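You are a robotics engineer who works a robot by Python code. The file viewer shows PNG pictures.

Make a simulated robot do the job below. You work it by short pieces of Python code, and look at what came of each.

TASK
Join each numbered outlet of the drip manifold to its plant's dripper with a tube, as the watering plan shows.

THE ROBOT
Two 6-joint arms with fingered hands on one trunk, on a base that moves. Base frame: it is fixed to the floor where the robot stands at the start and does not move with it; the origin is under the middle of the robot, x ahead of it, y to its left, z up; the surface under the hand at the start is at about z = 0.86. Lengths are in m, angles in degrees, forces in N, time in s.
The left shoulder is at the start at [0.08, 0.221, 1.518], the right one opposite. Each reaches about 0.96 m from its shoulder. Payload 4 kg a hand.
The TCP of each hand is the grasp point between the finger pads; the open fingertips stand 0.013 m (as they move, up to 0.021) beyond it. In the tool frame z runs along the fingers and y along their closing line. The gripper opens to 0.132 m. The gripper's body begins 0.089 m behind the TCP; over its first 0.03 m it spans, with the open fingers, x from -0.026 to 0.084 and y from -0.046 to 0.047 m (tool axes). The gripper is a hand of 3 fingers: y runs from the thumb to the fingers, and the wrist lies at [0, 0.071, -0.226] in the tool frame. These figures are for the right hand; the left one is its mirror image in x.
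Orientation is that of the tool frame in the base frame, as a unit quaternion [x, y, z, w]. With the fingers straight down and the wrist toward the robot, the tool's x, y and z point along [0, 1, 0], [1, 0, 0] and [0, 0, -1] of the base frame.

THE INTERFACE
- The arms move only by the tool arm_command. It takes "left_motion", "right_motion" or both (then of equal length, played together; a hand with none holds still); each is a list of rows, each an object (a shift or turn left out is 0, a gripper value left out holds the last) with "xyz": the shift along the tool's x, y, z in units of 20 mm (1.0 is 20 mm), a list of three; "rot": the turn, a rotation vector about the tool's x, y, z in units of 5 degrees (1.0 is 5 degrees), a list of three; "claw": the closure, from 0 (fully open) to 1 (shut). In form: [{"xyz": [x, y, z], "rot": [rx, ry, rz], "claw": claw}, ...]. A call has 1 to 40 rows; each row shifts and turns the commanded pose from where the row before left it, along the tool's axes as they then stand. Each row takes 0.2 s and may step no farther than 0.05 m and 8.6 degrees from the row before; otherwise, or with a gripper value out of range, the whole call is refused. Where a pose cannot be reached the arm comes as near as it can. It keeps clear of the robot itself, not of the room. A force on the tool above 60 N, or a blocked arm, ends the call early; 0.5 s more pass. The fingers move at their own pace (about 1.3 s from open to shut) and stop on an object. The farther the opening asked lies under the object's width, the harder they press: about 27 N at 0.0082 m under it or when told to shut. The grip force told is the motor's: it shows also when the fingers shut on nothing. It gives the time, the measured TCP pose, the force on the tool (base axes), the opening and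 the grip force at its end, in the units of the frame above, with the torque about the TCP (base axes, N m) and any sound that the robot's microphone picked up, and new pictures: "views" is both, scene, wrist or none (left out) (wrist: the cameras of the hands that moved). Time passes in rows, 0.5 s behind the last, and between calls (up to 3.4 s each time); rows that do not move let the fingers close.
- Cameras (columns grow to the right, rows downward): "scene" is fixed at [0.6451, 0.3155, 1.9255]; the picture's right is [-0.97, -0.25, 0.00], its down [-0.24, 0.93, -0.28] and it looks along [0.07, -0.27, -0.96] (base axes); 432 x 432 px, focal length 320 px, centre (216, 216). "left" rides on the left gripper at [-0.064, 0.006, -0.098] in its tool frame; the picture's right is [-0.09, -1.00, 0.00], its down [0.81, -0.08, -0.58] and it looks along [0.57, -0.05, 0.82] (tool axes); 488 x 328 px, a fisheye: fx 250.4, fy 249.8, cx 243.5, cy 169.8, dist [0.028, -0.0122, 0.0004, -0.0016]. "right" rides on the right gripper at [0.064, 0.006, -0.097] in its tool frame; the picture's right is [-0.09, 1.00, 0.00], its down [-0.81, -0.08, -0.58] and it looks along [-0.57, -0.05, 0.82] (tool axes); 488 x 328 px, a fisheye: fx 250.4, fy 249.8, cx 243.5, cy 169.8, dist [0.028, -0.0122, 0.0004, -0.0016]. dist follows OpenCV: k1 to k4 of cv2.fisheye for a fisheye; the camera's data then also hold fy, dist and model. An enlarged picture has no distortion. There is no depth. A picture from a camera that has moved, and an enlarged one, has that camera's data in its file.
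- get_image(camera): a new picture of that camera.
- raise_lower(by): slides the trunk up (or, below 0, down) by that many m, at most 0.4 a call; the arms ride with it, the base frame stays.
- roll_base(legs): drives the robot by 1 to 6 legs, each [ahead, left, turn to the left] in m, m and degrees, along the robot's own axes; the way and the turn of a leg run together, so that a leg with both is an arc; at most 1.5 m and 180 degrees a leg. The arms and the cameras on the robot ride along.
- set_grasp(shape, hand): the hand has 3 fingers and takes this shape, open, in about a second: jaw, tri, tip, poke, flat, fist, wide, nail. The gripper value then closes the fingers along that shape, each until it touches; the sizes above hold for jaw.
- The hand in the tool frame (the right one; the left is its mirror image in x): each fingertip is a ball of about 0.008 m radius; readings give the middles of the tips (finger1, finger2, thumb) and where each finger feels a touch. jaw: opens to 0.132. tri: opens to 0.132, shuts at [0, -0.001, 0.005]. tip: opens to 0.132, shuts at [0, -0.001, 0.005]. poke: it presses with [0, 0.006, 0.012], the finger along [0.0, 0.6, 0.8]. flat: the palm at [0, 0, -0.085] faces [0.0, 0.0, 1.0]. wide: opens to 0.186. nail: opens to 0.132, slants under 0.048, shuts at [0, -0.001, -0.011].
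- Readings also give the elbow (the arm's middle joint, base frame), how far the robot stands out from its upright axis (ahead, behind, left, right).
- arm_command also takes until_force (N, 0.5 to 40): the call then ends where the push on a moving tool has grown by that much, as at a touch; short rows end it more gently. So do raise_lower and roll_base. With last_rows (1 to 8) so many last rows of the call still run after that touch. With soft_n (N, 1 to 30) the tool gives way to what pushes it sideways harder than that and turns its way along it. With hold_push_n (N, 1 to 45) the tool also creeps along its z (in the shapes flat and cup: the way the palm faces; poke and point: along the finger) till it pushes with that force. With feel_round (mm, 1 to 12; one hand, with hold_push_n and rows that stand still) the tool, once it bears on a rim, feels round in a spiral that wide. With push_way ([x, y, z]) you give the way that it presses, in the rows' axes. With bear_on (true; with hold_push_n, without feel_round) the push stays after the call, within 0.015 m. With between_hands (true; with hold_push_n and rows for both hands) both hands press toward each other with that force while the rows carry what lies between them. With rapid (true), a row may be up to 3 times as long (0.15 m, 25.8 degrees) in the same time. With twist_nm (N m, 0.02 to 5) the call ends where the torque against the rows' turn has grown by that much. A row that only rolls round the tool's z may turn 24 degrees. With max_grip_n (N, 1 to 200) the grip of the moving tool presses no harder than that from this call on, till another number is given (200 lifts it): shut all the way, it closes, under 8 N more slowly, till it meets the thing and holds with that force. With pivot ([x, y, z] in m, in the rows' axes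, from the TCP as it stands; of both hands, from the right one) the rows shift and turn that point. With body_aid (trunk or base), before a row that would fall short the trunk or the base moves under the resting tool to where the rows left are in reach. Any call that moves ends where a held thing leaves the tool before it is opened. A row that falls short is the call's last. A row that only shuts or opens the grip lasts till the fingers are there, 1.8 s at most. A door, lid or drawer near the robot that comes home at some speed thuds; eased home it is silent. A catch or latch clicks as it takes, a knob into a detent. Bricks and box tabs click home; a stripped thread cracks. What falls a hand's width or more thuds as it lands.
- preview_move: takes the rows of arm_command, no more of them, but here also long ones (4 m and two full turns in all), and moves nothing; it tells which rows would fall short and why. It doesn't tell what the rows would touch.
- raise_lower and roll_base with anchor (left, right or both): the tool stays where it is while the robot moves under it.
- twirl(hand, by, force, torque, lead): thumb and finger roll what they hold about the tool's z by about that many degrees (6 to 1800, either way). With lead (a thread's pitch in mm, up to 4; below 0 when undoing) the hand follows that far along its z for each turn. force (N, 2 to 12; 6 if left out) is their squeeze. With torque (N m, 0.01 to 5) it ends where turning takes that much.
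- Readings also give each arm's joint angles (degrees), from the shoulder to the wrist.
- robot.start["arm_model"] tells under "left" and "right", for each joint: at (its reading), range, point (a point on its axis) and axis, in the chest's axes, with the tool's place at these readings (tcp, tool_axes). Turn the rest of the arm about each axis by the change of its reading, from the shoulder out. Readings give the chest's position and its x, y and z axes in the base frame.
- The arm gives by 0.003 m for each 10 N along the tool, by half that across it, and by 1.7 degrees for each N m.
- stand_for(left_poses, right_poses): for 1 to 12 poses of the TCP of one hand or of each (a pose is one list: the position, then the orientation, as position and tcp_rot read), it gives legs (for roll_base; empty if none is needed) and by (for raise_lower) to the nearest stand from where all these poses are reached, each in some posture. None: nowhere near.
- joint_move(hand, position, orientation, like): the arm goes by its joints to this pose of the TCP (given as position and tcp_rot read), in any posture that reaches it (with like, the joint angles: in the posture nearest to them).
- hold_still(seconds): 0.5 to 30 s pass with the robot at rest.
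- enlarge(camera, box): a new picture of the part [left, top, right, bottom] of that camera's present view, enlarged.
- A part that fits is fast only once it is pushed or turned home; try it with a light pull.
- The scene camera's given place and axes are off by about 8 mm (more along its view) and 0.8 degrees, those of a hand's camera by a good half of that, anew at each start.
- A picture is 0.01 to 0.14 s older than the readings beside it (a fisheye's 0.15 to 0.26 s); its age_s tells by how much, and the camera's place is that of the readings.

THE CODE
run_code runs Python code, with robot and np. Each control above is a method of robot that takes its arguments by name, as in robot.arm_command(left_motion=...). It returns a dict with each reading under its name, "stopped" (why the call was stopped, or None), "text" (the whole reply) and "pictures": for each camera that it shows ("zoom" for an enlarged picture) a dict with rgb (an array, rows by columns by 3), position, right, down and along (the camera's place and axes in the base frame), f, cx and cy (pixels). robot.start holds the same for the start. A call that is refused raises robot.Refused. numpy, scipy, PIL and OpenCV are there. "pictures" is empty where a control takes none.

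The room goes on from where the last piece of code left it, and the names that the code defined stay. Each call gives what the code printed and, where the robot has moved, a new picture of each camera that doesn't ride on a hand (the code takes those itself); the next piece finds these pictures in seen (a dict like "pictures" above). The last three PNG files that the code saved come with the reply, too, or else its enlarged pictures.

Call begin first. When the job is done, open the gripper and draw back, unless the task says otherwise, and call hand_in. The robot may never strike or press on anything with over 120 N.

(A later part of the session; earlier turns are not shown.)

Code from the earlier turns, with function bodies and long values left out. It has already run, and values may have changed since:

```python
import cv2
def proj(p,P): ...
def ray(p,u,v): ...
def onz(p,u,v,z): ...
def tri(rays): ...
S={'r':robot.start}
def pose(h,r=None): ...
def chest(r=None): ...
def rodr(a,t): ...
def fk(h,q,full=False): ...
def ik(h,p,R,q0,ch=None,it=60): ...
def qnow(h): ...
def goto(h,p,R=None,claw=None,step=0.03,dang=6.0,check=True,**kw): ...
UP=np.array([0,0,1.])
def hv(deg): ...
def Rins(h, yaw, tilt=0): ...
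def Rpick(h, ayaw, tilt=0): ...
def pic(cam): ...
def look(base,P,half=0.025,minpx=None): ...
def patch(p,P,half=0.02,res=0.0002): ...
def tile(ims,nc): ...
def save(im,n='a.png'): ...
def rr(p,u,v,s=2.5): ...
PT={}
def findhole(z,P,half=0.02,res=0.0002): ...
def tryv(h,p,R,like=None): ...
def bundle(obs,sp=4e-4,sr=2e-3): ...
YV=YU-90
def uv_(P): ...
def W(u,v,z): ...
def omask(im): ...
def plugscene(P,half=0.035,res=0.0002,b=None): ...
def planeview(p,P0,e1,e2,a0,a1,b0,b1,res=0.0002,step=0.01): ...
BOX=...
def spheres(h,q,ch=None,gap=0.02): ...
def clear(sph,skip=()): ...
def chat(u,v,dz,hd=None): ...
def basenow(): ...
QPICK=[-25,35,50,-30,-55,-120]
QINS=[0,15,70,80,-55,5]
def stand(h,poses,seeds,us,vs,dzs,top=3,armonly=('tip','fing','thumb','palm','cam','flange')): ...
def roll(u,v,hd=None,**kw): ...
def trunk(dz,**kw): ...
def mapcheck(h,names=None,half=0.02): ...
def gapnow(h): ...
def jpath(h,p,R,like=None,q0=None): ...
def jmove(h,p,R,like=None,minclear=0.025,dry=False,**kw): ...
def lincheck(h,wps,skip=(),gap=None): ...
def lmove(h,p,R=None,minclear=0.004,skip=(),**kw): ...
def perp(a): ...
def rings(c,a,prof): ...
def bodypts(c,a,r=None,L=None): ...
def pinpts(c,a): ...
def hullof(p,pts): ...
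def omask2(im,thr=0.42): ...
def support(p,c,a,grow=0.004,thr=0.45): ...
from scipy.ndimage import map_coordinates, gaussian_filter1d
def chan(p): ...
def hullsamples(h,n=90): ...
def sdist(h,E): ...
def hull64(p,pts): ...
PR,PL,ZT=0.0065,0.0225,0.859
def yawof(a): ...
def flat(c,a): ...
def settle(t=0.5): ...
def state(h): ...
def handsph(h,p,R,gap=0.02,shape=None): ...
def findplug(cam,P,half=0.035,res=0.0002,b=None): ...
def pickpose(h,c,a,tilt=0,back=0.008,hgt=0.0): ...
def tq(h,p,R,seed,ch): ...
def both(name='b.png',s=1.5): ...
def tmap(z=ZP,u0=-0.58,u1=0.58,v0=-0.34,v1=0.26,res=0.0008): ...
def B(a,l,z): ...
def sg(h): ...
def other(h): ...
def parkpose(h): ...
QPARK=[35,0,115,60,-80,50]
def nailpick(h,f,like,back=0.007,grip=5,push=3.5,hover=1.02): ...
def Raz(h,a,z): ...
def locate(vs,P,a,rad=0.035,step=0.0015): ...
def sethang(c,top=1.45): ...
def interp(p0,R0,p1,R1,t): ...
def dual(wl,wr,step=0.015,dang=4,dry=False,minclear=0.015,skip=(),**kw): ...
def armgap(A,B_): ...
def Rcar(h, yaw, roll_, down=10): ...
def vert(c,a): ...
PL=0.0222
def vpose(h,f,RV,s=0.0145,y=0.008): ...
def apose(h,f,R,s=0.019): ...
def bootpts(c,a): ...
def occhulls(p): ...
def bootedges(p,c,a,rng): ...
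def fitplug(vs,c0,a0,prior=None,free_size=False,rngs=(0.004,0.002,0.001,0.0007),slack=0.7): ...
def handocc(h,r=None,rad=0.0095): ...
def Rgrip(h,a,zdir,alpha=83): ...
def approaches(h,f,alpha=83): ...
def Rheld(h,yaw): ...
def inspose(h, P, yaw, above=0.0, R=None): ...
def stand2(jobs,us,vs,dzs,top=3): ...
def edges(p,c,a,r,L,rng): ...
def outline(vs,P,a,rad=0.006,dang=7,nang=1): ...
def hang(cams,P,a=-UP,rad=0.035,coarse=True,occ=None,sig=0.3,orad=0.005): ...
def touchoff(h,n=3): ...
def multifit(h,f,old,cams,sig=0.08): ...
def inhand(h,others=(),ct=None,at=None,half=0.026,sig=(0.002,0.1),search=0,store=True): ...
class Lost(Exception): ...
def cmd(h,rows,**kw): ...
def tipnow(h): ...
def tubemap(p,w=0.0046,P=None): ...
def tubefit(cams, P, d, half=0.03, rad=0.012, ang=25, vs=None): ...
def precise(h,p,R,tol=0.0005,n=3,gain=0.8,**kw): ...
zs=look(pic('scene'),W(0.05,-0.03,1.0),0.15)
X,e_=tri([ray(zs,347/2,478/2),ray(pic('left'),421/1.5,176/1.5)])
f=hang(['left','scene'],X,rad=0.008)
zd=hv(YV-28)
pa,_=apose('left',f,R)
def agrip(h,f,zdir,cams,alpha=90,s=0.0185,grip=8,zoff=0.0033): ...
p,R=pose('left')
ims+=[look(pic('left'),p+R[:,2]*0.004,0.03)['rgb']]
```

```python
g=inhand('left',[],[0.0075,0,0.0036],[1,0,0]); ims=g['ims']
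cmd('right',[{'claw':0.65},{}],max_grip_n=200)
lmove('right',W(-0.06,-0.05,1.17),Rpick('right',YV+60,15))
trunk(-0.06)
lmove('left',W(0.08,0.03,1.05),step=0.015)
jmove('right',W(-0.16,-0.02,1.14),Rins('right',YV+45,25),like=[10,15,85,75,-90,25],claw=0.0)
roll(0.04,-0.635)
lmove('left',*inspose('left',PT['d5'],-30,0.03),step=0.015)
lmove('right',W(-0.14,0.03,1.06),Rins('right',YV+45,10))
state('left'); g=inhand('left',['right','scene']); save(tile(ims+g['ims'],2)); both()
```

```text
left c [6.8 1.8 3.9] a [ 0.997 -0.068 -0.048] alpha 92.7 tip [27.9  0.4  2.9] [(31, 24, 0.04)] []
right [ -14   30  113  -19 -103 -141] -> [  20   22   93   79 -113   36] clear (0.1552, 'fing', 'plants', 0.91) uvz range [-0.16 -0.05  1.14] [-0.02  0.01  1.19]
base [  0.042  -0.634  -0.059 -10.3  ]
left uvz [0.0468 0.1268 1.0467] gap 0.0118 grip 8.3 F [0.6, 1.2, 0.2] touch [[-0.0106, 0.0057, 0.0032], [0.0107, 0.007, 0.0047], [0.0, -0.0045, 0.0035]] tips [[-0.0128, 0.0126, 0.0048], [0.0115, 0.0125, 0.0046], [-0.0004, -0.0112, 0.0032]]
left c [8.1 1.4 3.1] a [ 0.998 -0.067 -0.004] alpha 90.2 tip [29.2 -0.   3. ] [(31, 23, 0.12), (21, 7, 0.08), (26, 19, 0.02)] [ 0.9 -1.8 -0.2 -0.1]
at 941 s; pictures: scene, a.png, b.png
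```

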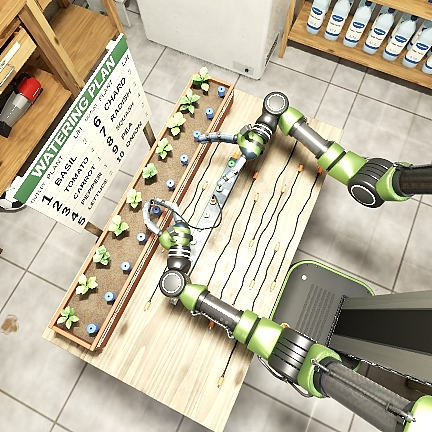

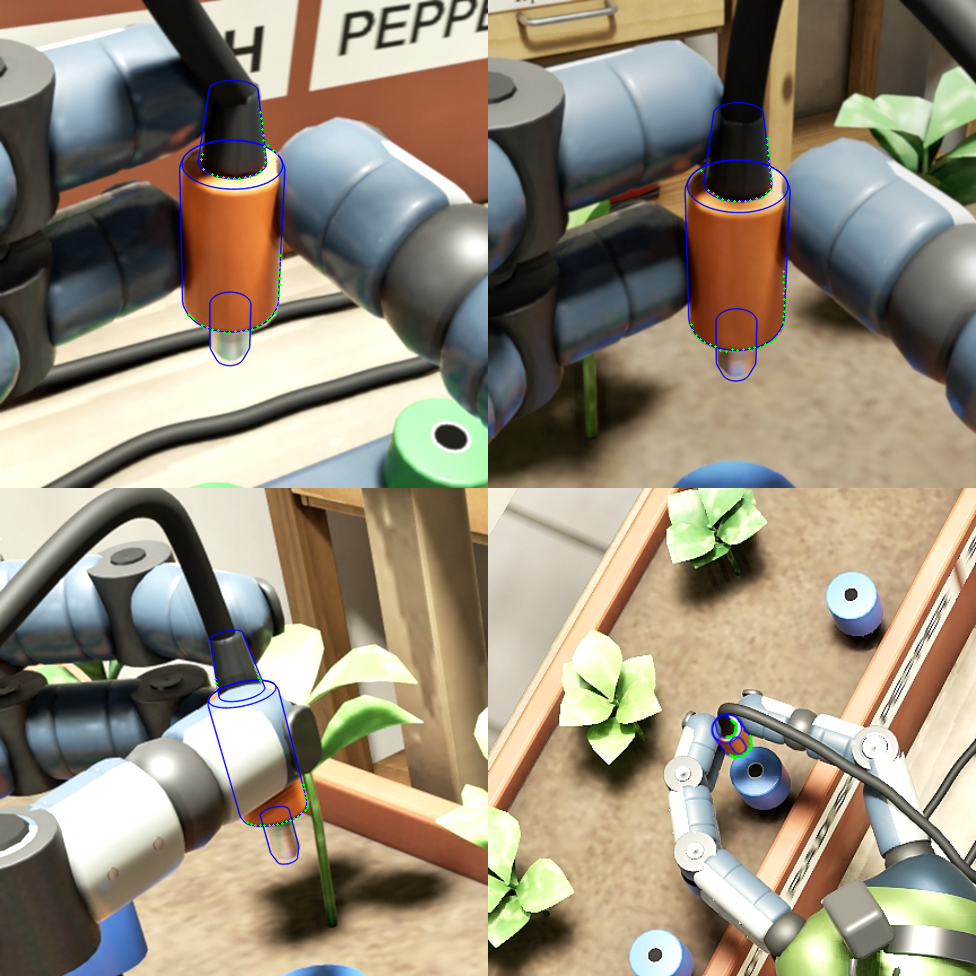

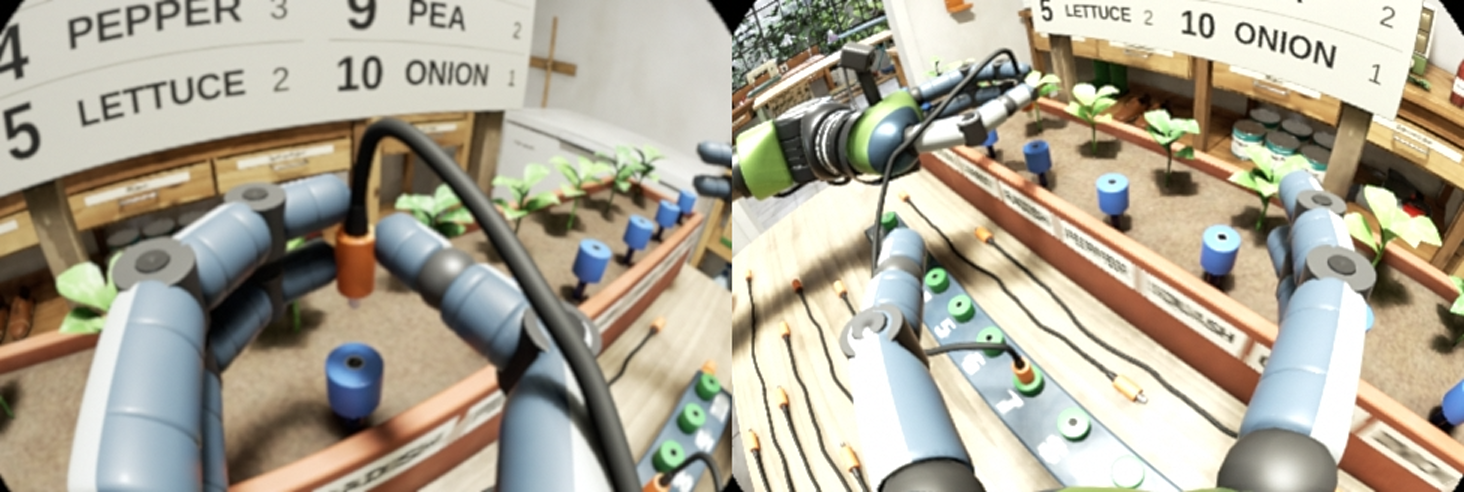

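```python
def holefix(h,name,half=0.012):
    b=pic(h); offs=[]; k=int(name[1:])
    for n in [name]+[name[0]+str(j) for j in (k-1,k+1) if 1<=j<=10]:
        z=look(b,PT[n],half+0.008)
        if z is None: continue
        z=dict(z); im=z['rgb'].astype(np.float32); uv=proj(z,PT[n]); m=np.percentile(patch(z,PT[n],0.008)[...,1],70); z['rgb']=np.clip(im*min(4,170/max(m,1)),0,255) if m<170 else im
        f=findhole(z,PT[n],half)
        if f is not None and f[1]>0.85 and np.linalg.norm(f[0]-PT[n])<0.005: offs.append((n,f[0]-PT[n],f[1]))
    print('  holes',[(n,np.round(o[:2]*1000,1),round(s,2)) for n,o,s in offs])
    if not offs: return None
    return offs[0][1] if offs[0][0]==name else np.mean([o[1] for o in offs],0)
def heard(r): return ' '.join(l for l in r['text'].split('\n') if l.startswith('heard'))
def stepdown(h,P,dz,lat=0.0):
    p,R=pose(h); d=P-tipnow(h); d[2]=0
    r0=goto(h,p-UP*dz+d*lat,None,check=False); r=settle(0.6); e=(tipnow(h)-P)*1000; F=np.array(r[h+'_mean force'])
    print('  ',np.round(e,1),F,r[h+'_finger_force']); return e,F,heard(r0)+heard(r)
def align(h,name,yaw,cams,tilt=0):
    off=holefix(h,name); P=PT[name]+(off if off is not None else 0)
    g=inhand(h,cams); ims=g['ims']
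    R=Rheld(h,yaw)
    if tilt: R=rodr(np.cross(UP,hv(YV+yaw)),np.radians(tilt))@R
    precise(h,*inspose(h,P,yaw,0.004,R),step=0.006,tol=0.0005,n=4)
    g=inhand(h,[],sig=(0.0006,0.03)); print('  tip over hole',np.round((tipnow(h)-P)*1000,1)); save(tile(ims+g['ims'],2)); return P
def pushin(h,P,grip=18,fmax=17,obs=None):
    snap=False; firm=False; ims=[]
    for i in range(30):
        z=(tipnow(h)-P)[2]
        e,F,snd=stepdown(h,P,0.0015,0.7 if z>-0.001 else 0)
        if 'snap' in snd: snap=True; break
        if not firm and F[2]>2.5:
            if e[2]>-1.8: print('on the rim'); break
            cmd(h,[{'claw':1.0},{}],max_grip_n=grip); firm=True
        if F[2]>fmax or e[2]<-14: break
    ims=[look(pic(h),P+UP*0.008,0.03)['rgb']]
    if obs:
        z=look(pic(obs),P+UP*0.008,0.03)
        if z is not None: ims.append(z['rgb'])
    save(tile(ims,2),'b.png'); print('SNAP' if snap else 'no snap'); state(h); return snap
P=align('left','d5',-30,['right','scene'])
ok=pushin('left',P,obs='right')
```

```text
holes []
left c [8.1 1.4 3.1] a [ 0.998 -0.066 -0.003] alpha 90.2 tip [29.2  0.   3.1] [(29, 24, 0.06), (21, 7, 0.08), (26, 19, 0.02)] [ 0.8 -1.9 -0.1 -0.1]
left c [7.5 2.1 3.8] a [ 0.997 -0.07  -0.021] alpha 91.2 tip [28.5  0.7  3.3] [(28, 23, 0.06)] []
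  tip over hole [0.9 0.5 4.7]
   [-0.6  0.6  3. ] [-0.24  0.37  0.  ] 8.2
   [-0.9  0.4  2.2] [ 0.18  0.05 -0.08] 8.2
   [ 0.8 -0.3 -0.4] [ 0.3  -0.13 -0.09] 7.9
   [ 0.9 -0.3 -1.8] [-0.37  0.41  0.26] 7.9
   [ 1.3  0.  -3.5] [0.1  0.23 2.21] 8.4
   [ 0.9 -0.7 -2.3] [-0.07  0.1   3.53] 7.7
   [ 0.6 -0.6 -3.5] [-0.47  0.14  4.2 ] 17.7
   [ 0.4 -0.1 -4.1] [-0.93  0.03  5.19] 17.9
   [ 1.7  0.2 -5.8] [-1.11  0.38  7.6 ] 18.2
   [-0.3 -0.2 -5.9] [-0.95 -0.09  9.11] 17.9
   [ 0.5 -0.9 -7.8] [-1.33 -0.29 10.66] 18.7
heard: snap
   [  1.4  -1.2 -10. ] [-1.8   0.26  8.55] 17.7
SNAP
left uvz [0.0455 0.1274 1.0093] gap 0.0109 grip 17.7 F [-1.8, 0.26, 8.55] touch [[-0.0115, 0.0064, 0.0026], [0.0106, 0.0083, 0.0029], [0.0, -0.0032, 0.0032]] tips [[-0.0118, 0.0121, 0.0041], [0.0115, 0.0125, 0.0046], [0.0003, -0.0102, 0.0017]]
at 962 s; pictures: scene, a.png, b.png
```

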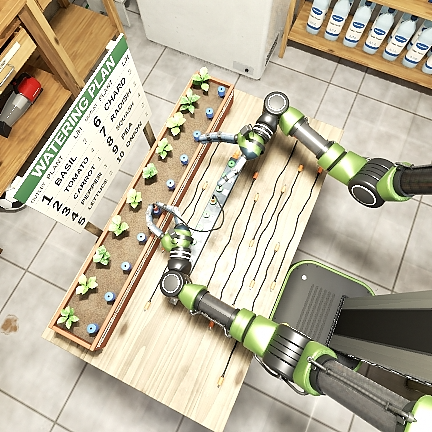

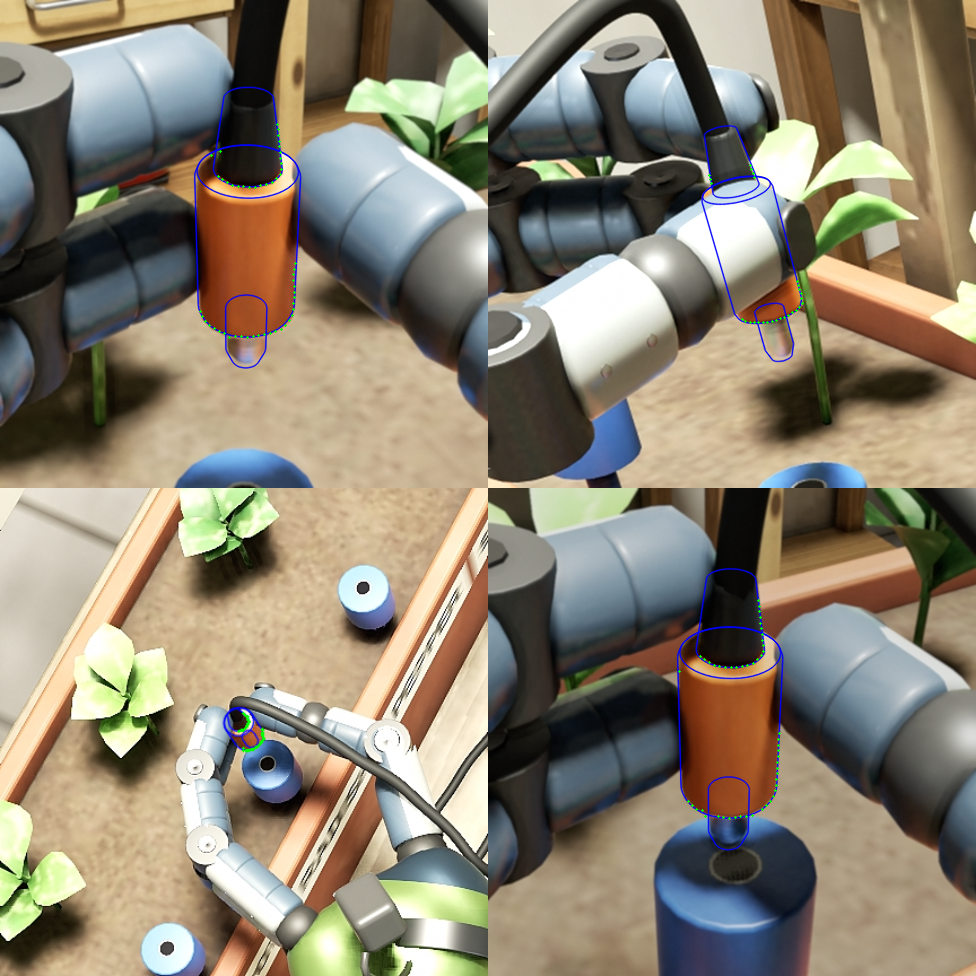

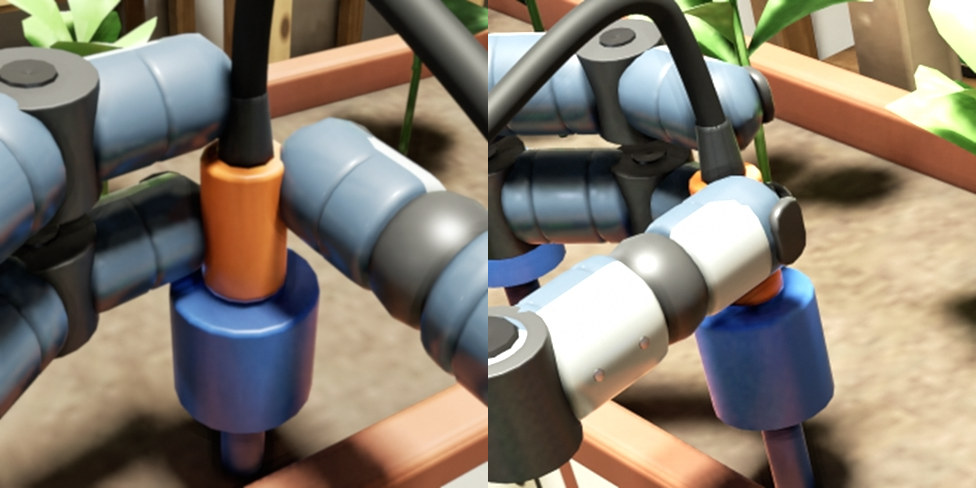

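```python
def release(h,P,back=0.07,claw=0.8,test=True):
    F=np.array(S['r'][h+'_mean force']); z0=(tipnow(h)-P)[2]
    for i in range(8):
        e,F,s=stepdown(h,P,-0.0018)
        if F[2]<(-2.0 if test else 1.5) or e[2]>z0*1000+3.5: break
    print('pull',F[2],'moved',round(e[2]-z0*1000,1))
    if F[2]<-1: goto(h,pose(h)[0]-UP*0.001,None,check=False)
    cmd(h,[{'claw':claw},{}],max_grip_n=200); settle()
    p,R=pose(h); r=goto(h,p-R[:,2]*back,None,step=0.008,until_force=4); state(h)
release('left',P)
lmove('left',W(0.22,-0.08,1.08),Rins('left',YV-30,15)); lmove('right',W(-0.17,-0.05,1.08),Rins('right',YV+35,10)); settle()
both(); save(cv2.resize(look(pic('scene'),W(0.0,0.03,0.95),0.17)['rgb'],None,fx=2,fy=2),'a.png')
```

```text
[ 1.3 -1.  -9.8] [-1.11  0.71  5.52] 18.1
   [ 1.  -0.9 -9.6] [-0.25 -0.29  2.18] 18.1
   [ 0.4 -0.4 -9.3] [-0.22  0.05 -3.88] 17.8
pull -3.88 moved 0.8
left uvz [0.0818 0.0651 1.0096] gap 0.027 grip 0.0 F [0.1, 0.2, 0.0] touch None tips [[-0.0121, 0.0206, 0.0046], [0.0114, 0.0208, 0.0052], [-0.0002, -0.0217, 0.0043]]
at 975 s; pictures: scene, b.png, a.png
```

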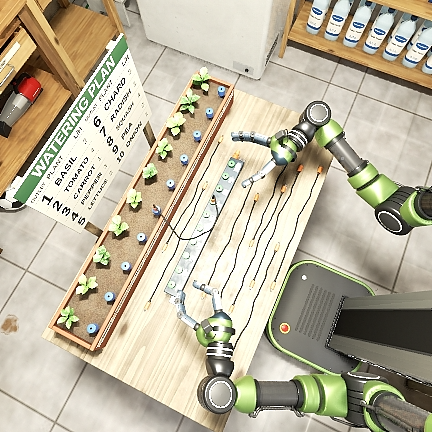

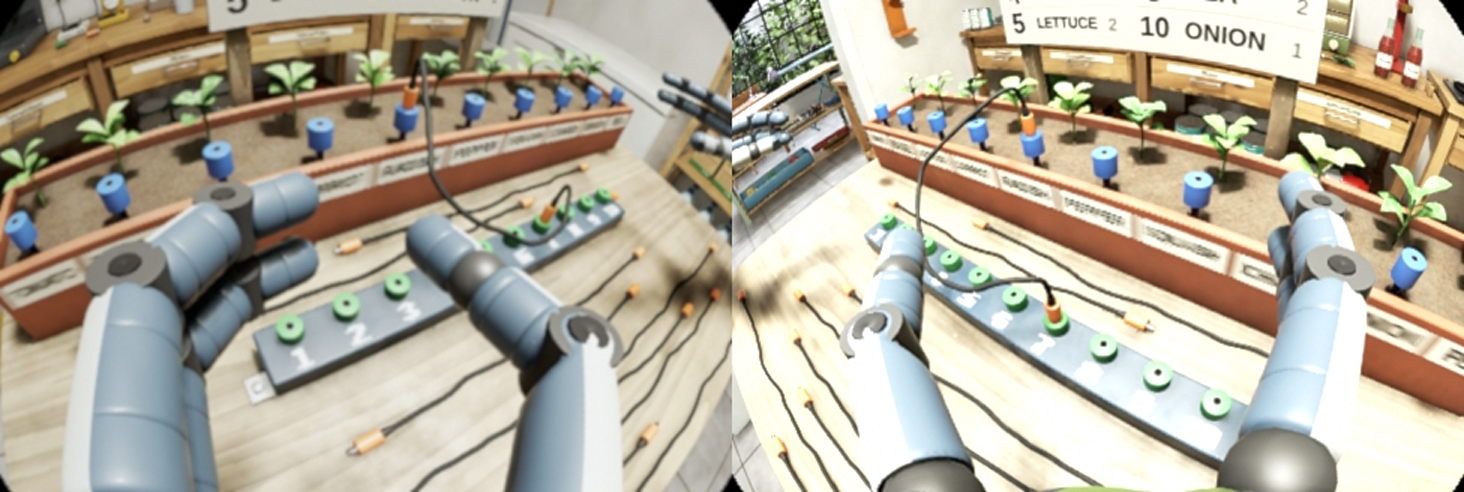

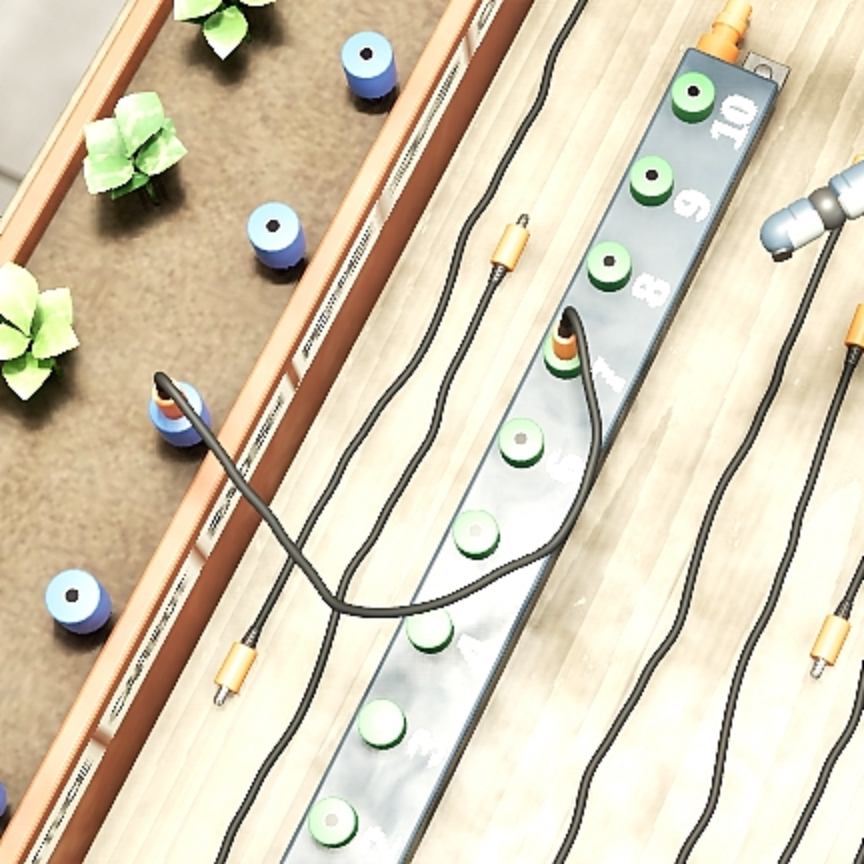

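```python
DONE={7:5}
h='left'; cp,cR=chest(); p_,R_,pts,axs=fk(h,qnow(h),True); pts=pts@cR.T+cp; axs=axs@cR.T; off=pose(h)[0]-(cR@p_+cp); pts=pts+off; print(off,uv_(pts[4]),axs[4])
lmove('right',W(-0.12,-0.22,1.12),Rins('right',YV+50,-10)) if False else None
h='right'; p_,R_,ptr,axr=fk(h,qnow(h),True); ptr=ptr@cR.T+cp; axr=axr@cR.T; ptr=ptr+pose(h)[0]-(cR@p_+cp)
sc=pic('scene'); ims=[]
for P_,ax in((pts[4],axs[4]),(ptr[4],axr[4])):
    z=look(sc,P_,0.13); d=P_-sc['position']; d/=np.linalg.norm(d); e1=ax-d*(ax@d); e1/=np.linalg.norm(e1); print('axis vs view',np.degrees(np.arccos(abs(ax@d))))
    ims.append(planeview(z,P_,e1,np.cross(d,e1),-0.12,0.12,-0.12,0.12,0.0004,0.02))
save(tile(ims,2))
```

```text
[ 0.0048  0.     -0.0018] [ 0.3894 -0.2348  1.1378] [-0.2289 -0.2298  0.9459]
axis vs view 15.595313953689052
axis vs view 27.568261064208365
at 975 s; pictures: a.png
```

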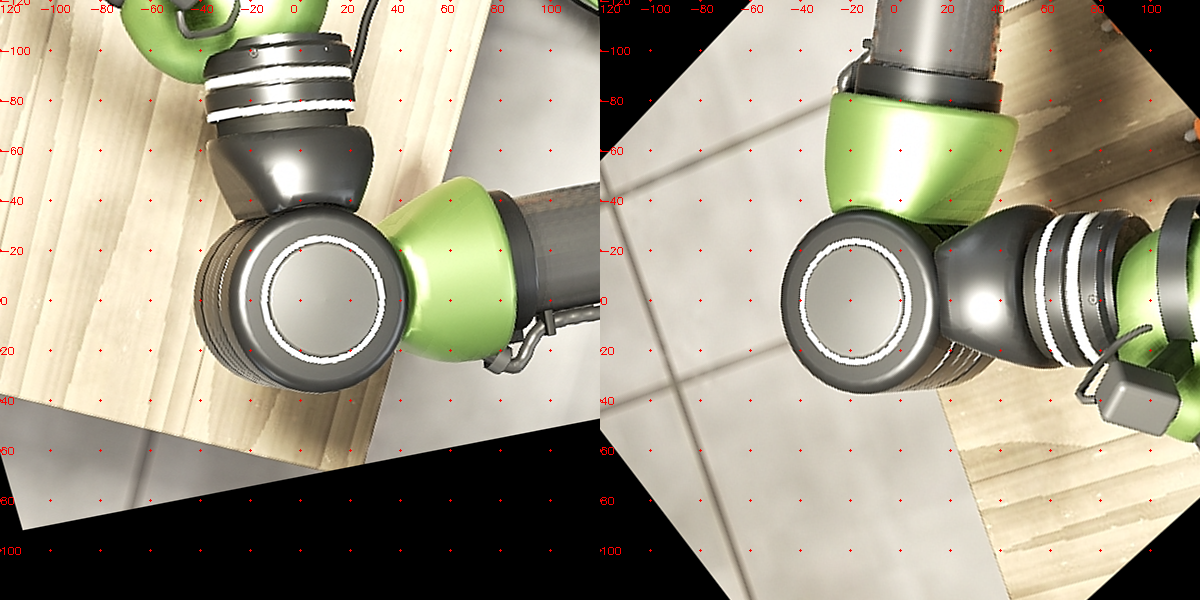

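```python
def spheres(h,q,ch=None,gap=0.02):
    cp,cR=ch or chest(); p,R,pts,axs=fk(h,q,True); p=cR@p+cp; R=cR@R; pts=pts@cR.T+cp; axs=axs@cR.T
    off=np.array([0.004,0,-0.003]); p=p+off; pts=pts+off
    return handsph(h,p,R,gap)+[('wrist',pts[4]+s*0.012*axs[4],0.044) for s in(-1,1)]+[('fore',pts[2]+(pts[4]-pts[2])*t,r) for t,r in ((0.25,0.055),(0.5,0.042),(0.65,0.038),(0.8,0.041))]+[('elbow',pts[2]+s*0.02*axs[2],0.062) for s in (-1,1)]
def handsph(h,p,R,gap=0.02,shape=None):
    sx=1 if h=='right' else -1; g=gap/2-0.01; shape=shape or S['r'][h+'_shape']
    if shape=='nail' and gap<0.05:
        L=[('tip',[0,-0.019-g,-0.011],0.008),('thumb',[0,-0.039-g*.8,-0.025],0.01),('thumb',[0,-0.059-g*.55,-0.042],0.011),('thumb',[0,-0.042-g*.3,-0.067],0.012)]
        for x in(-0.012,0.012): L+=[('tip',[x,0.018+g,-0.011],0.008),('fing',[x,0.04+g*.9,-0.013],0.009),('fing',[x,0.06+g*.55,-0.04],0.011),('fing',[x,0.046+g*.3,-0.064],0.011)]
    else:
        L=[('tip',[0,-0.018-g,0.004],0.008),('thumb',[0,-0.031-g*.8,-0.017],0.01),('thumb',[0,-0.044-g*.55,-0.038],0.012),('thumb',[0,-0.035-g*.3,-0.065],0.012)]
        for x in(-0.012,0.012): L+=[('tip',[x,0.018+g,0.005],0.008),('fing',[x,0.036+g*.75,-0.006-g*0.12],0.0095),('fing',[x,0.05+g*.5,-0.035],0.011),('fing',[x,0.042+g*.3,-0.062],0.011)]
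    L+=[('palm',[0,y,-0.115],0.033) for y in(-0.02,0.02)]+[('palm',[-sx*0.03,0.005,-0.125],0.016),('cam',[sx*0.072,0.006,-0.103],0.02),('flange',[0,0.022,-0.168],0.034)]
    return [(n,p+R@np.array(c),r) for n,c,r in L]
def trace(vs,start,d0,end=None,length=0.40,step=0.008,beam=150):
    ms=[tubemap(v,P=start) for v in vs]
    def dark(Q):
        s=[]
        for v,m in zip(vs,ms):
            uv=proj(v,Q); s.append(map_coordinates(m,[uv[...,1],uv[...,0]],order=1,cval=0.4))
        s=np.sort(np.array(s),0); return s[-1]*0.3+s[-2]*0.45+s[0]*0.25 if len(s)>2 else s.mean(0)
    paths=np.array(start)[None,None]; dirs=np.array(d0,float)[None]; sc_=np.zeros(1); n=int(length/step)
    cone=[(0,0)]+[(t,ph) for t,m in((10,6),(22,10),(38,12),(58,12)) for ph in np.arange(m)*2*np.pi/m]; T=np.radians([c[0] for c in cone]); PH=np.array([c[1] for c in cone])
    for i in range(n):
        e1=np.cross(dirs,[0.31,0.52,0.8]); e1/=np.linalg.norm(e1,axis=1)[:,None]; e2=np.cross(dirs,e1)
        D=dirs[:,None]*np.cos(T)[None,:,None]+np.sin(T)[None,:,None]*(e1[:,None]*np.cos(PH)[None,:,None]+e2[:,None]*np.sin(PH)[None,:,None])
        Q=paths[:,-1][:,None]+D*step; s=sc_[:,None]+(dark(Q)+dark(Q-D*step/2))/2-0.35*T[None]**2-5*(Q[...,2]<ZT)
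        if end is not None: s=s-np.maximum(np.linalg.norm(Q-end,axis=-1)-(n-i-1)*step-0.01,0)*30
        o=np.argsort(-s.ravel()); keep=[];seen_=set()
        for k in o[:4000]:
            key=tuple(np.round(Q.reshape(-1,3)[k]/0.002).astype(int))
            if key not in seen_: seen_.add(key); keep.append(k)
            if len(keep)>=beam: break
        keep=np.array(keep); bi=keep//len(cone); paths=np.concatenate([paths[bi],Q.reshape(-1,3)[keep][:,None]],1); dirs=D.reshape(-1,3)[keep]; sc_=s.ravel()[keep]
    path=paths[0]; ims=[]
    for v in vs:
        im=v['rgb'].astype(np.uint8).copy()
        for j,uv in enumerate(proj(v,path)): cv2.circle(im,(int(uv[0]),int(uv[1])),2,(255,0,0) if j%5 else (0,255,0),-1)
        ims.append(cv2.resize(im,(488,488)))
    return path,sc_[0]/n,ims
def traceloop(k,j,cams=('scene','left','right')):
    a=PT['o%d'%k]+UP*0.032; b=PT['d%d'%j]+UP*0.032; c=(a+b)/2-UP*0.01
    vs=[look(pic(cm),c,0.15) for cm in cams]; vs=[v for v in vs if v is not None]
    path,s,ims=trace(vs,a,UP,b); save(tile(ims,3)); print('score',round(s,2),'end err',np.linalg.norm(path[-1]-b).round(3)); print(np.round([uv_(x) for x in path[::4]],3).tolist()); return path
cmd('left',[{'claw':0.0}]); settle()
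path=traceloop(7,5)
```

```text
score 0.38 end err 0.025
[[-0.075, -0.0, 0.937], [-0.066, -0.009, 0.965], [-0.056, -0.012, 0.994], [-0.049, -0.017, 1.025], [-0.038, -0.021, 1.055], [-0.029, -0.027, 1.085], [-0.007, -0.037, 1.095], [0.016, -0.019, 1.087], [0.029, 0.007, 1.081], [0.053, 0.026, 1.073], [0.049, 0.047, 1.052], [0.049, 0.075, 1.043], [0.055, 0.106, 1.047]]
at 977 s; pictures: scene, a.png
```

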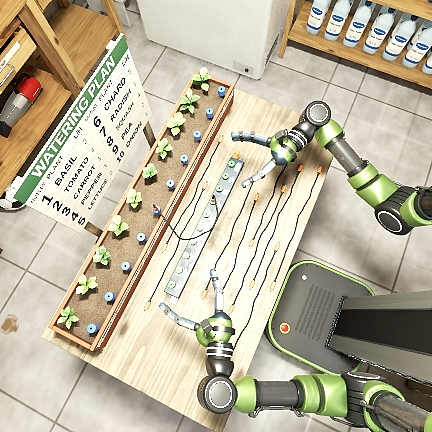

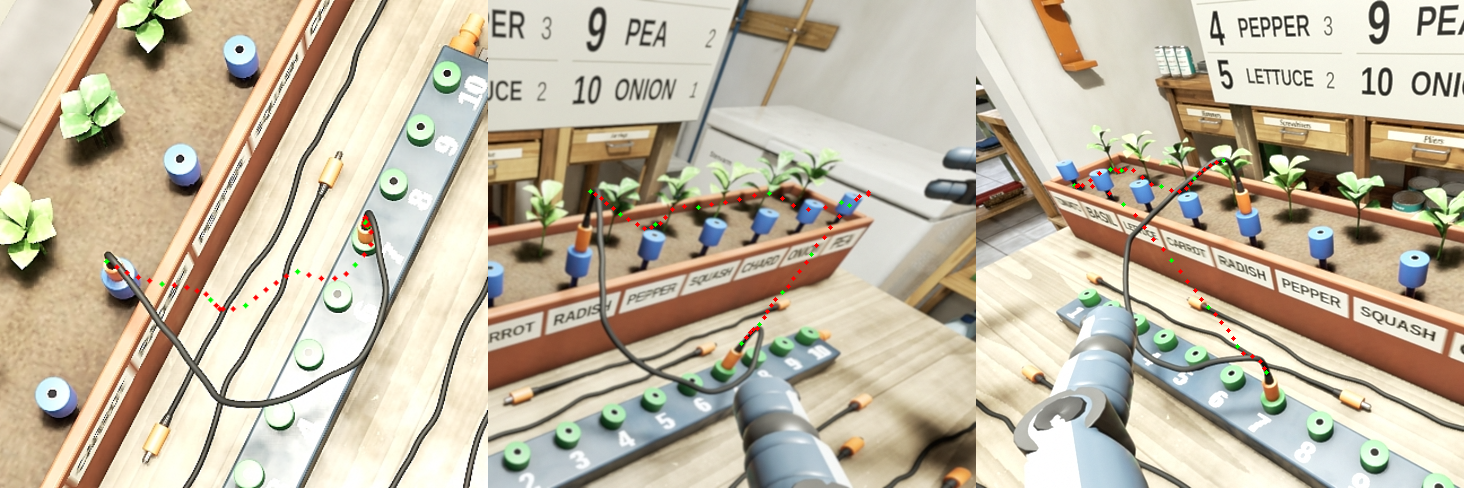

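```python
import inspect,time
print(BOX)
print(QPICK,QINS,QPARK)
save(tmap(),'map.png')
```

```text
{'table': ([-0.56, -0.32, 0.8], [0.54, 0.29, 0.86]), 'manifold': ([-0.3, -0.036, 0.86], [0.256, 0.016, 0.905]), 'planter': ([-0.485, 0.106, 0.86], [0.485, 0.275, 0.955]), 'plants': ([-0.48, 0.175, 0.95], [0.48, 0.28, 1.075]), 'sign': ([-0.3, 0.31, 0.9], [0.3, 0.45, 1.6]), 'd1': ([np.float64(0.4119571888635391), np.float64(0.11876557443165094), 0.95], [np.float64(0.4339571888635391), np.float64(0.14076557443165094), 0.991]), 'd2': ([np.float64(0.31787474549359557), np.float64(0.11900564057889766), 0.95], [np.float64(0.3398747454935956), np.float64(0.14100564057889767), 0.991]), 'd3': ([np.float64(0.2239125119213641), np.float64(0.11904362702073469), 0.95], [np.float64(0.24591251192136412), np.float64(0.1410436270207347), 0.991]), 'd4': ([np.float64(0.12999576600314172), np.float64(0.11909010999142018), 0.95], [np.float64(0.15199576600314174), np.float64(0.1410901099914202), 0.991]), 'd5': ([np.float64(0.035949760037005965), np.float64(0.11905142638242004), 0.95], [np.float64(0.05794976003700597), np.float64(0.14105142638242005), 0.991]), 'd6': ([np.float64(-0.05803558890546928), np.float64(0.11908875327849468), 0.95], [np.float64(-0.03603558890546929), np.float64(0.14108875327849468), 0.991]), 'd7': ([np.float64(-0.15205471602523324), np.float64(0.11908799209172931), 0.95], [np.float64(-0.13005471602523322), np.float64(0.14108799209172931), 0.991]), 'd8': ([np.float64(-0.2461006551178835), np.float64(0.11910825908087545), 0.95], [np.float64(-0.2241006551178835), np.float64(0.14110825908087546), 0.991]), 'd9': ([np.float64(-0.34015369099110626), np.float64(0.11910923684492837), 0.95], [np.float64(-0.31815369099110624), np.float64(0.14110923684492838), 0.991]), 'd10': ([np.float64(-0.43410454318015684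), np.float64(0.11915822217519005), 0.95], [np.float64(-0.4121045431801568), np.float64(0.14115822217519006), 0.991])}
[-25, 35, 50, -30, -55, -120] [0, 15, 70, 80, -55, 5] [35, 0, 115, 60, -80, 50]
at 977 s; pictures: map.png
```

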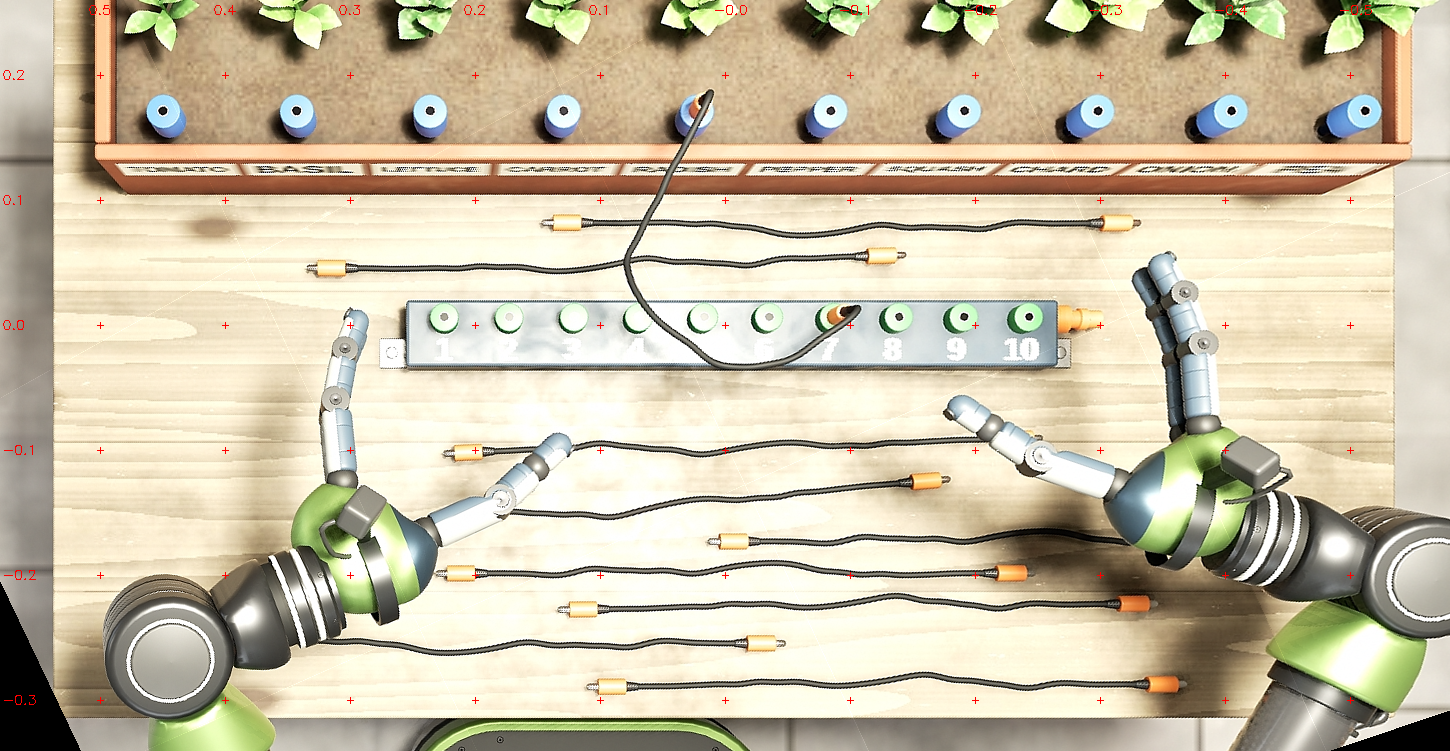

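```python
pl,pr,ps=pic('left'),pic('right'),pic('scene')
C=W(0.02,0.03,0.95)
zl,zr,zs=look(pl,C,0.14),look(pr,C,0.14),look(ps,C,0.14)
print(zl['rgb'].shape,zr['rgb'].shape,zs['rgb'].shape)
save(zl['rgb'],'l.png');save(zr['rgb'],'r.png');save(zs['rgb'],'s.png')
```

```text
(488, 488, 3) (488, 488, 3) (432, 432, 3)
at 977 s; pictures: l.png, r.png, s.png
```

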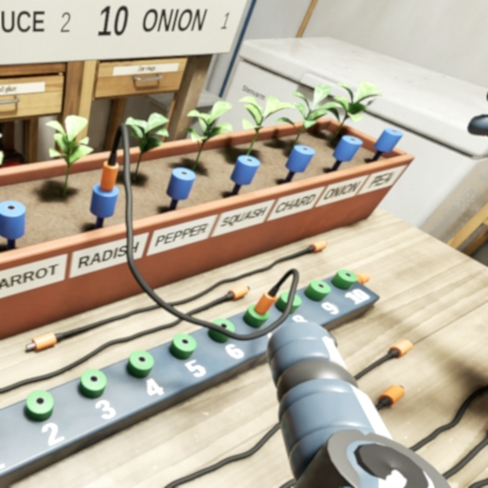

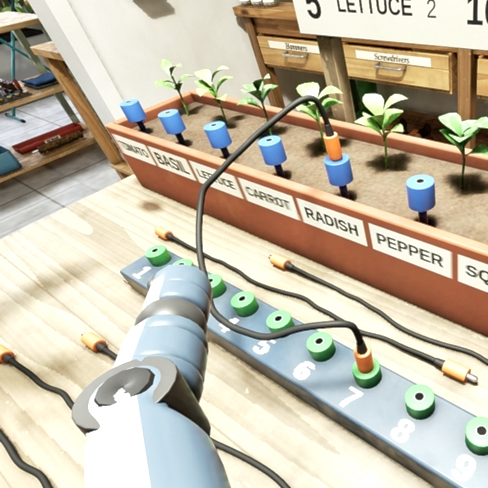

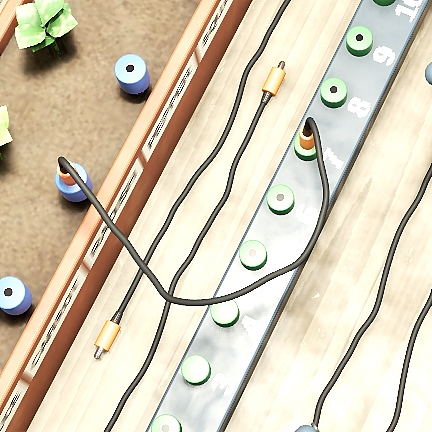

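```python
def polytri(v0,p0,others,zr=(0.862,1.12)):
    # p0: pixel points in view v0; others: list of (view, polyline); finds for each point the place on its ray nearest to the other polylines
    out=[]
    for (u,v) in p0:
        zs_=np.arange(zr[0],zr[1],0.001); Q=np.array([onz(v0,u,v,z) for z in zs_]); cost=0
        for vw,pl_ in others:
            pl_=np.array(pl_,float); dense=np.vstack([np.linspace(pl_[i],pl_[i+1],30) for i in range(len(pl_)-1)])
            uv=proj(vw,Q); cost=cost+np.linalg.norm(uv[:,None]-dense[None],axis=2).min(1)**2
        i=cost.argmin(); out.append(Q[i]); print((u,v),uv_(Q[i]),round(float(np.sqrt(cost[i])),1))
    return np.array(out)
L=polytri(zs,[(310,122),(322,165),(326,205),(318,240),(305,260),(270,280),(230,297),(195,303),(168,298),(135,255),(100,205),(65,160)],
 [(zl,[(272,292),(292,272),(297,290),(285,318),(265,333),(240,337),(200,323),(160,303),(135,275),(129,240),(128,180),(124,127),(113,160)]),
  (zr,[(360,345),(352,325),(330,324),(290,333),(255,336),(225,325),(205,290),(199,240),(205,185),(240,150),(280,115),(305,98),(322,108),(330,135)])])
```

```text
(310, 122) [-0.0773 -0.0031  0.951 ] 0.5
(322, 165) [-0.0472 -0.0275  0.96  ] 2.9
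(326, 205) [-0.0216 -0.0426  0.954 ] 0.8
(318, 240) [ 0.0059 -0.049   0.956 ] 2.3
(305, 260) [ 0.0233 -0.0465  0.954 ] 7.7
(270, 280) [ 0.0496 -0.0309  0.963 ] 1.4
(230, 297) [ 0.0749 -0.0117  0.973 ] 1.4
(195, 303) [0.0912 0.0069 0.985 ] 1.8
(168, 298) [0.0982 0.0228 1.    ] 2.8
(135, 255) [0.0836 0.053  1.02  ] 1.2
(100, 205) [0.0652 0.0865 1.038 ] 2.4
(65, 160) [0.0474 0.1224 1.042 ] 0.4
at 977 s; pictures: none, as the robot has not moved
```

```python
for tilt in (0,10,20):
  for yaw in (0,-20,-40):
    R=Rpick('left',YV+yaw,tilt)
    o=[]
    for P in (W(0.06,-0.09,1.0),W(0.06,-0.09,0.93),W(0.07,0.065,0.93)):
        q,e=ik('left',P,R,QPICK); o.append((np.round(q).astype(int).tolist(),round(e,3),clear(spheres('left',q))[0]))
    print(tilt,yaw,o)
print(basenow(),qnow('left'))
```

```text
0 0 [([-30, 28, 82, -42, -115, -80], 0.063, 0.0832), ([-30, 26, 73, -38, -115, -72], 0.007, 0.0301), ([-23, 51, 31, -36, -97, -67], 0.021, 0.0241)]
0 -20 [([-31, 24, 88, -43, -114, -96], 0.0, 0.09), ([-31, 22, 79, -41, -106, -89], 0.0, 0.0395), ([-23, 57, 18, -41, -80, -77], 0.0, 0.0123)]
0 -40 [([-31, 20, 93, -41, -103, -112], 0.0, 0.0881), ([-31, 18, 85, -40, -95, -105], 0.0, 0.0346), ([-23, 45, 41, -39, -76, -100], 0.0, 0.0014)]
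10 0 [([-32, 22, 90, -45, -115, -75], 0.034, 0.0873), ([-32, 20, 81, -41, -112, -67], 0.0, 0.0341), ([-24, 49, 31, -40, -91, -59], 0.0, 0.0165)]
10 -20 [([-32, 18, 96, -44, -108, -91], 0.0, 0.0902), ([-32, 16, 88, -42, -100, -83], 0.0, 0.0389), ([-23, 41, 48, -41, -83, -80], 0.0, 0.0178)]
10 -40 [([-30, 15, 101, -38, -97, -107], 0.0, 0.0879), ([-30, 12, 93, -38, -88, -100], 0.0, 0.0341), ([-22, 35, 57, -37, -73, -100], 0.0, 0.0048)]
20 0 [([-35, 17, 96, -48, -115, -69], 0.0, 0.0907), ([-35, 15, 87, -45, -107, -60], 0.0, 0.0349), ([-26, 39, 49, -44, -91, -56], 0.0, 0.0161)]
20 -20 [([-33, 12, 103, -44, -102, -84], 0.0, 0.0901), ([-33, 10, 94, -43, -94, -77], 0.0, 0.0384), ([-24, 32, 61, -42, -79, -76], 0.0, 0.0217)]
20 -40 [([-30, 9, 107, -36, -89, -101], 0.0, 0.0879), ([-30, 6, 99, -36, -80, -95], 0.0, 0.0337), ([-21, 28, 67, -34, -67, -96], 0.0, 0.0083)]
(np.float64(0.04160451105189649), np.float64(-0.6337285468133224), -0.05989999999999984, -10.3) [ 21.7  -5.2 110.9  79.6 -95.1  24.5]
at 977 s; pictures: none, as the robot has not moved
```

```python
R=Rpick('left',YV-20,10)
cmd('left',[{'claw':0.95}],max_grip_n=200)
jmove('left',W(0.07,-0.11,1.0),R,like=QPICK)
lmove('left',W(0.06,-0.095,0.925),R)
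lmove('left',W(0.06,0.06,0.925),R,step=0.01,until_force=4); state('left')
pr,ps=pic('right'),pic('scene'); save(tile([look(pr,C,0.14)['rgb'],cv2.resize(look(ps,C,0.14)['rgb'],(488,488))],2),'a.png')
```

```text
left [ 22  -5 111  80 -95  24] -> [ -32   15  101  -44 -110  -92] clear (0.0652, 'tip', 'manifold', 0.68) uvz range [ 0.07 -0.11  0.97] [ 0.21 -0.06  1.07]
Traceback (most recent call last):
  File "code117", line 5, in <module>
    lmove('left',W(0.06,0.06,0.925),R,step=0.01,until_force=4); state('left')
    ~~~~~^^^^^^^^^^^^^^^^^^^^^^^^^^^^^^^^^^^^^^^^^^^^^^^^^^^^^
  File "code21", line 38, in lmove
    if c[0][0]<minclear: raise Exception('too close %s'%(c,))
                         ^^^^^^^^^^^^^^^^^^^^^^^^^^^^^^^^^^^^
Exception: too close ((0.0037, 'tip', 'manifold'), 16, array([-25.,  40.,  48., -41., -84., -79.]))
at 988 s; pictures: scene
```

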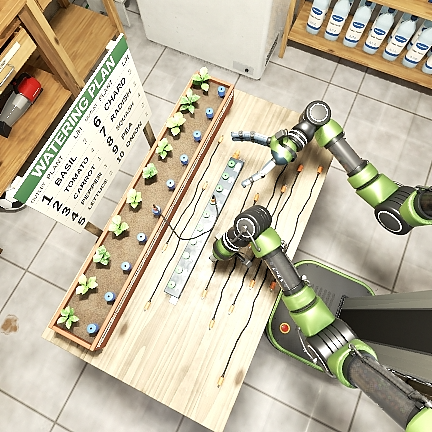

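```python
lmove('left',W(0.06,-0.095,0.931),R)
lmove('left',W(0.06,0.06,0.931),R,step=0.01,until_force=4); state('left')
pr,ps=pic('right'),pic('scene'); save(tile([look(pr,C,0.14)['rgb'],cv2.resize(look(ps,C,0.14)['rgb'],(488,488))],2),'a.png')
```

```text
left uvz [0.0598 0.0592 0.9319] gap 0.0075 grip 0.1 F [-0.4, 0.0, -0.5] touch None tips [[-0.0115, 0.011, 0.0049], [0.012, 0.0122, 0.005], [0.0001, -0.0124, 0.0046]]
at 995 s; pictures: scene, a.png
```

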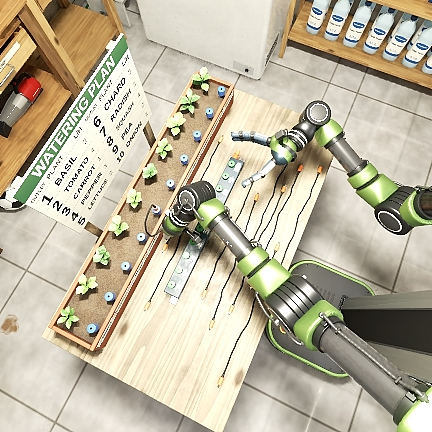

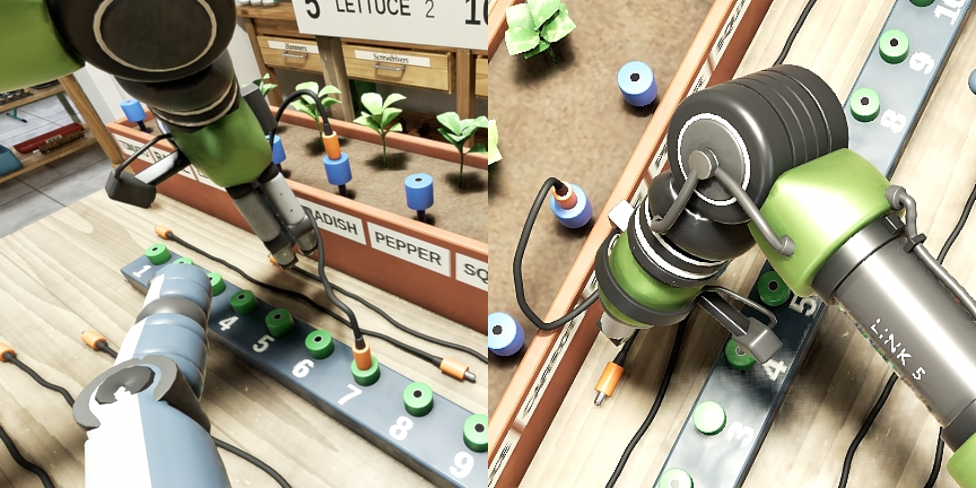

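```python
settle(2)
lmove('left',W(0.06,-0.06,0.94),R,step=0.015)
lmove('left',W(0.14,-0.10,1.0),R); settle(1)
pr,ps=pic('right'),pic('scene'); save(tile([look(pr,C,0.14)['rgb'],cv2.resize(look(ps,C,0.14)['rgb'],(488,488))],2),'a.png')
```

```text
at 1002 s; pictures: scene, a.png
```

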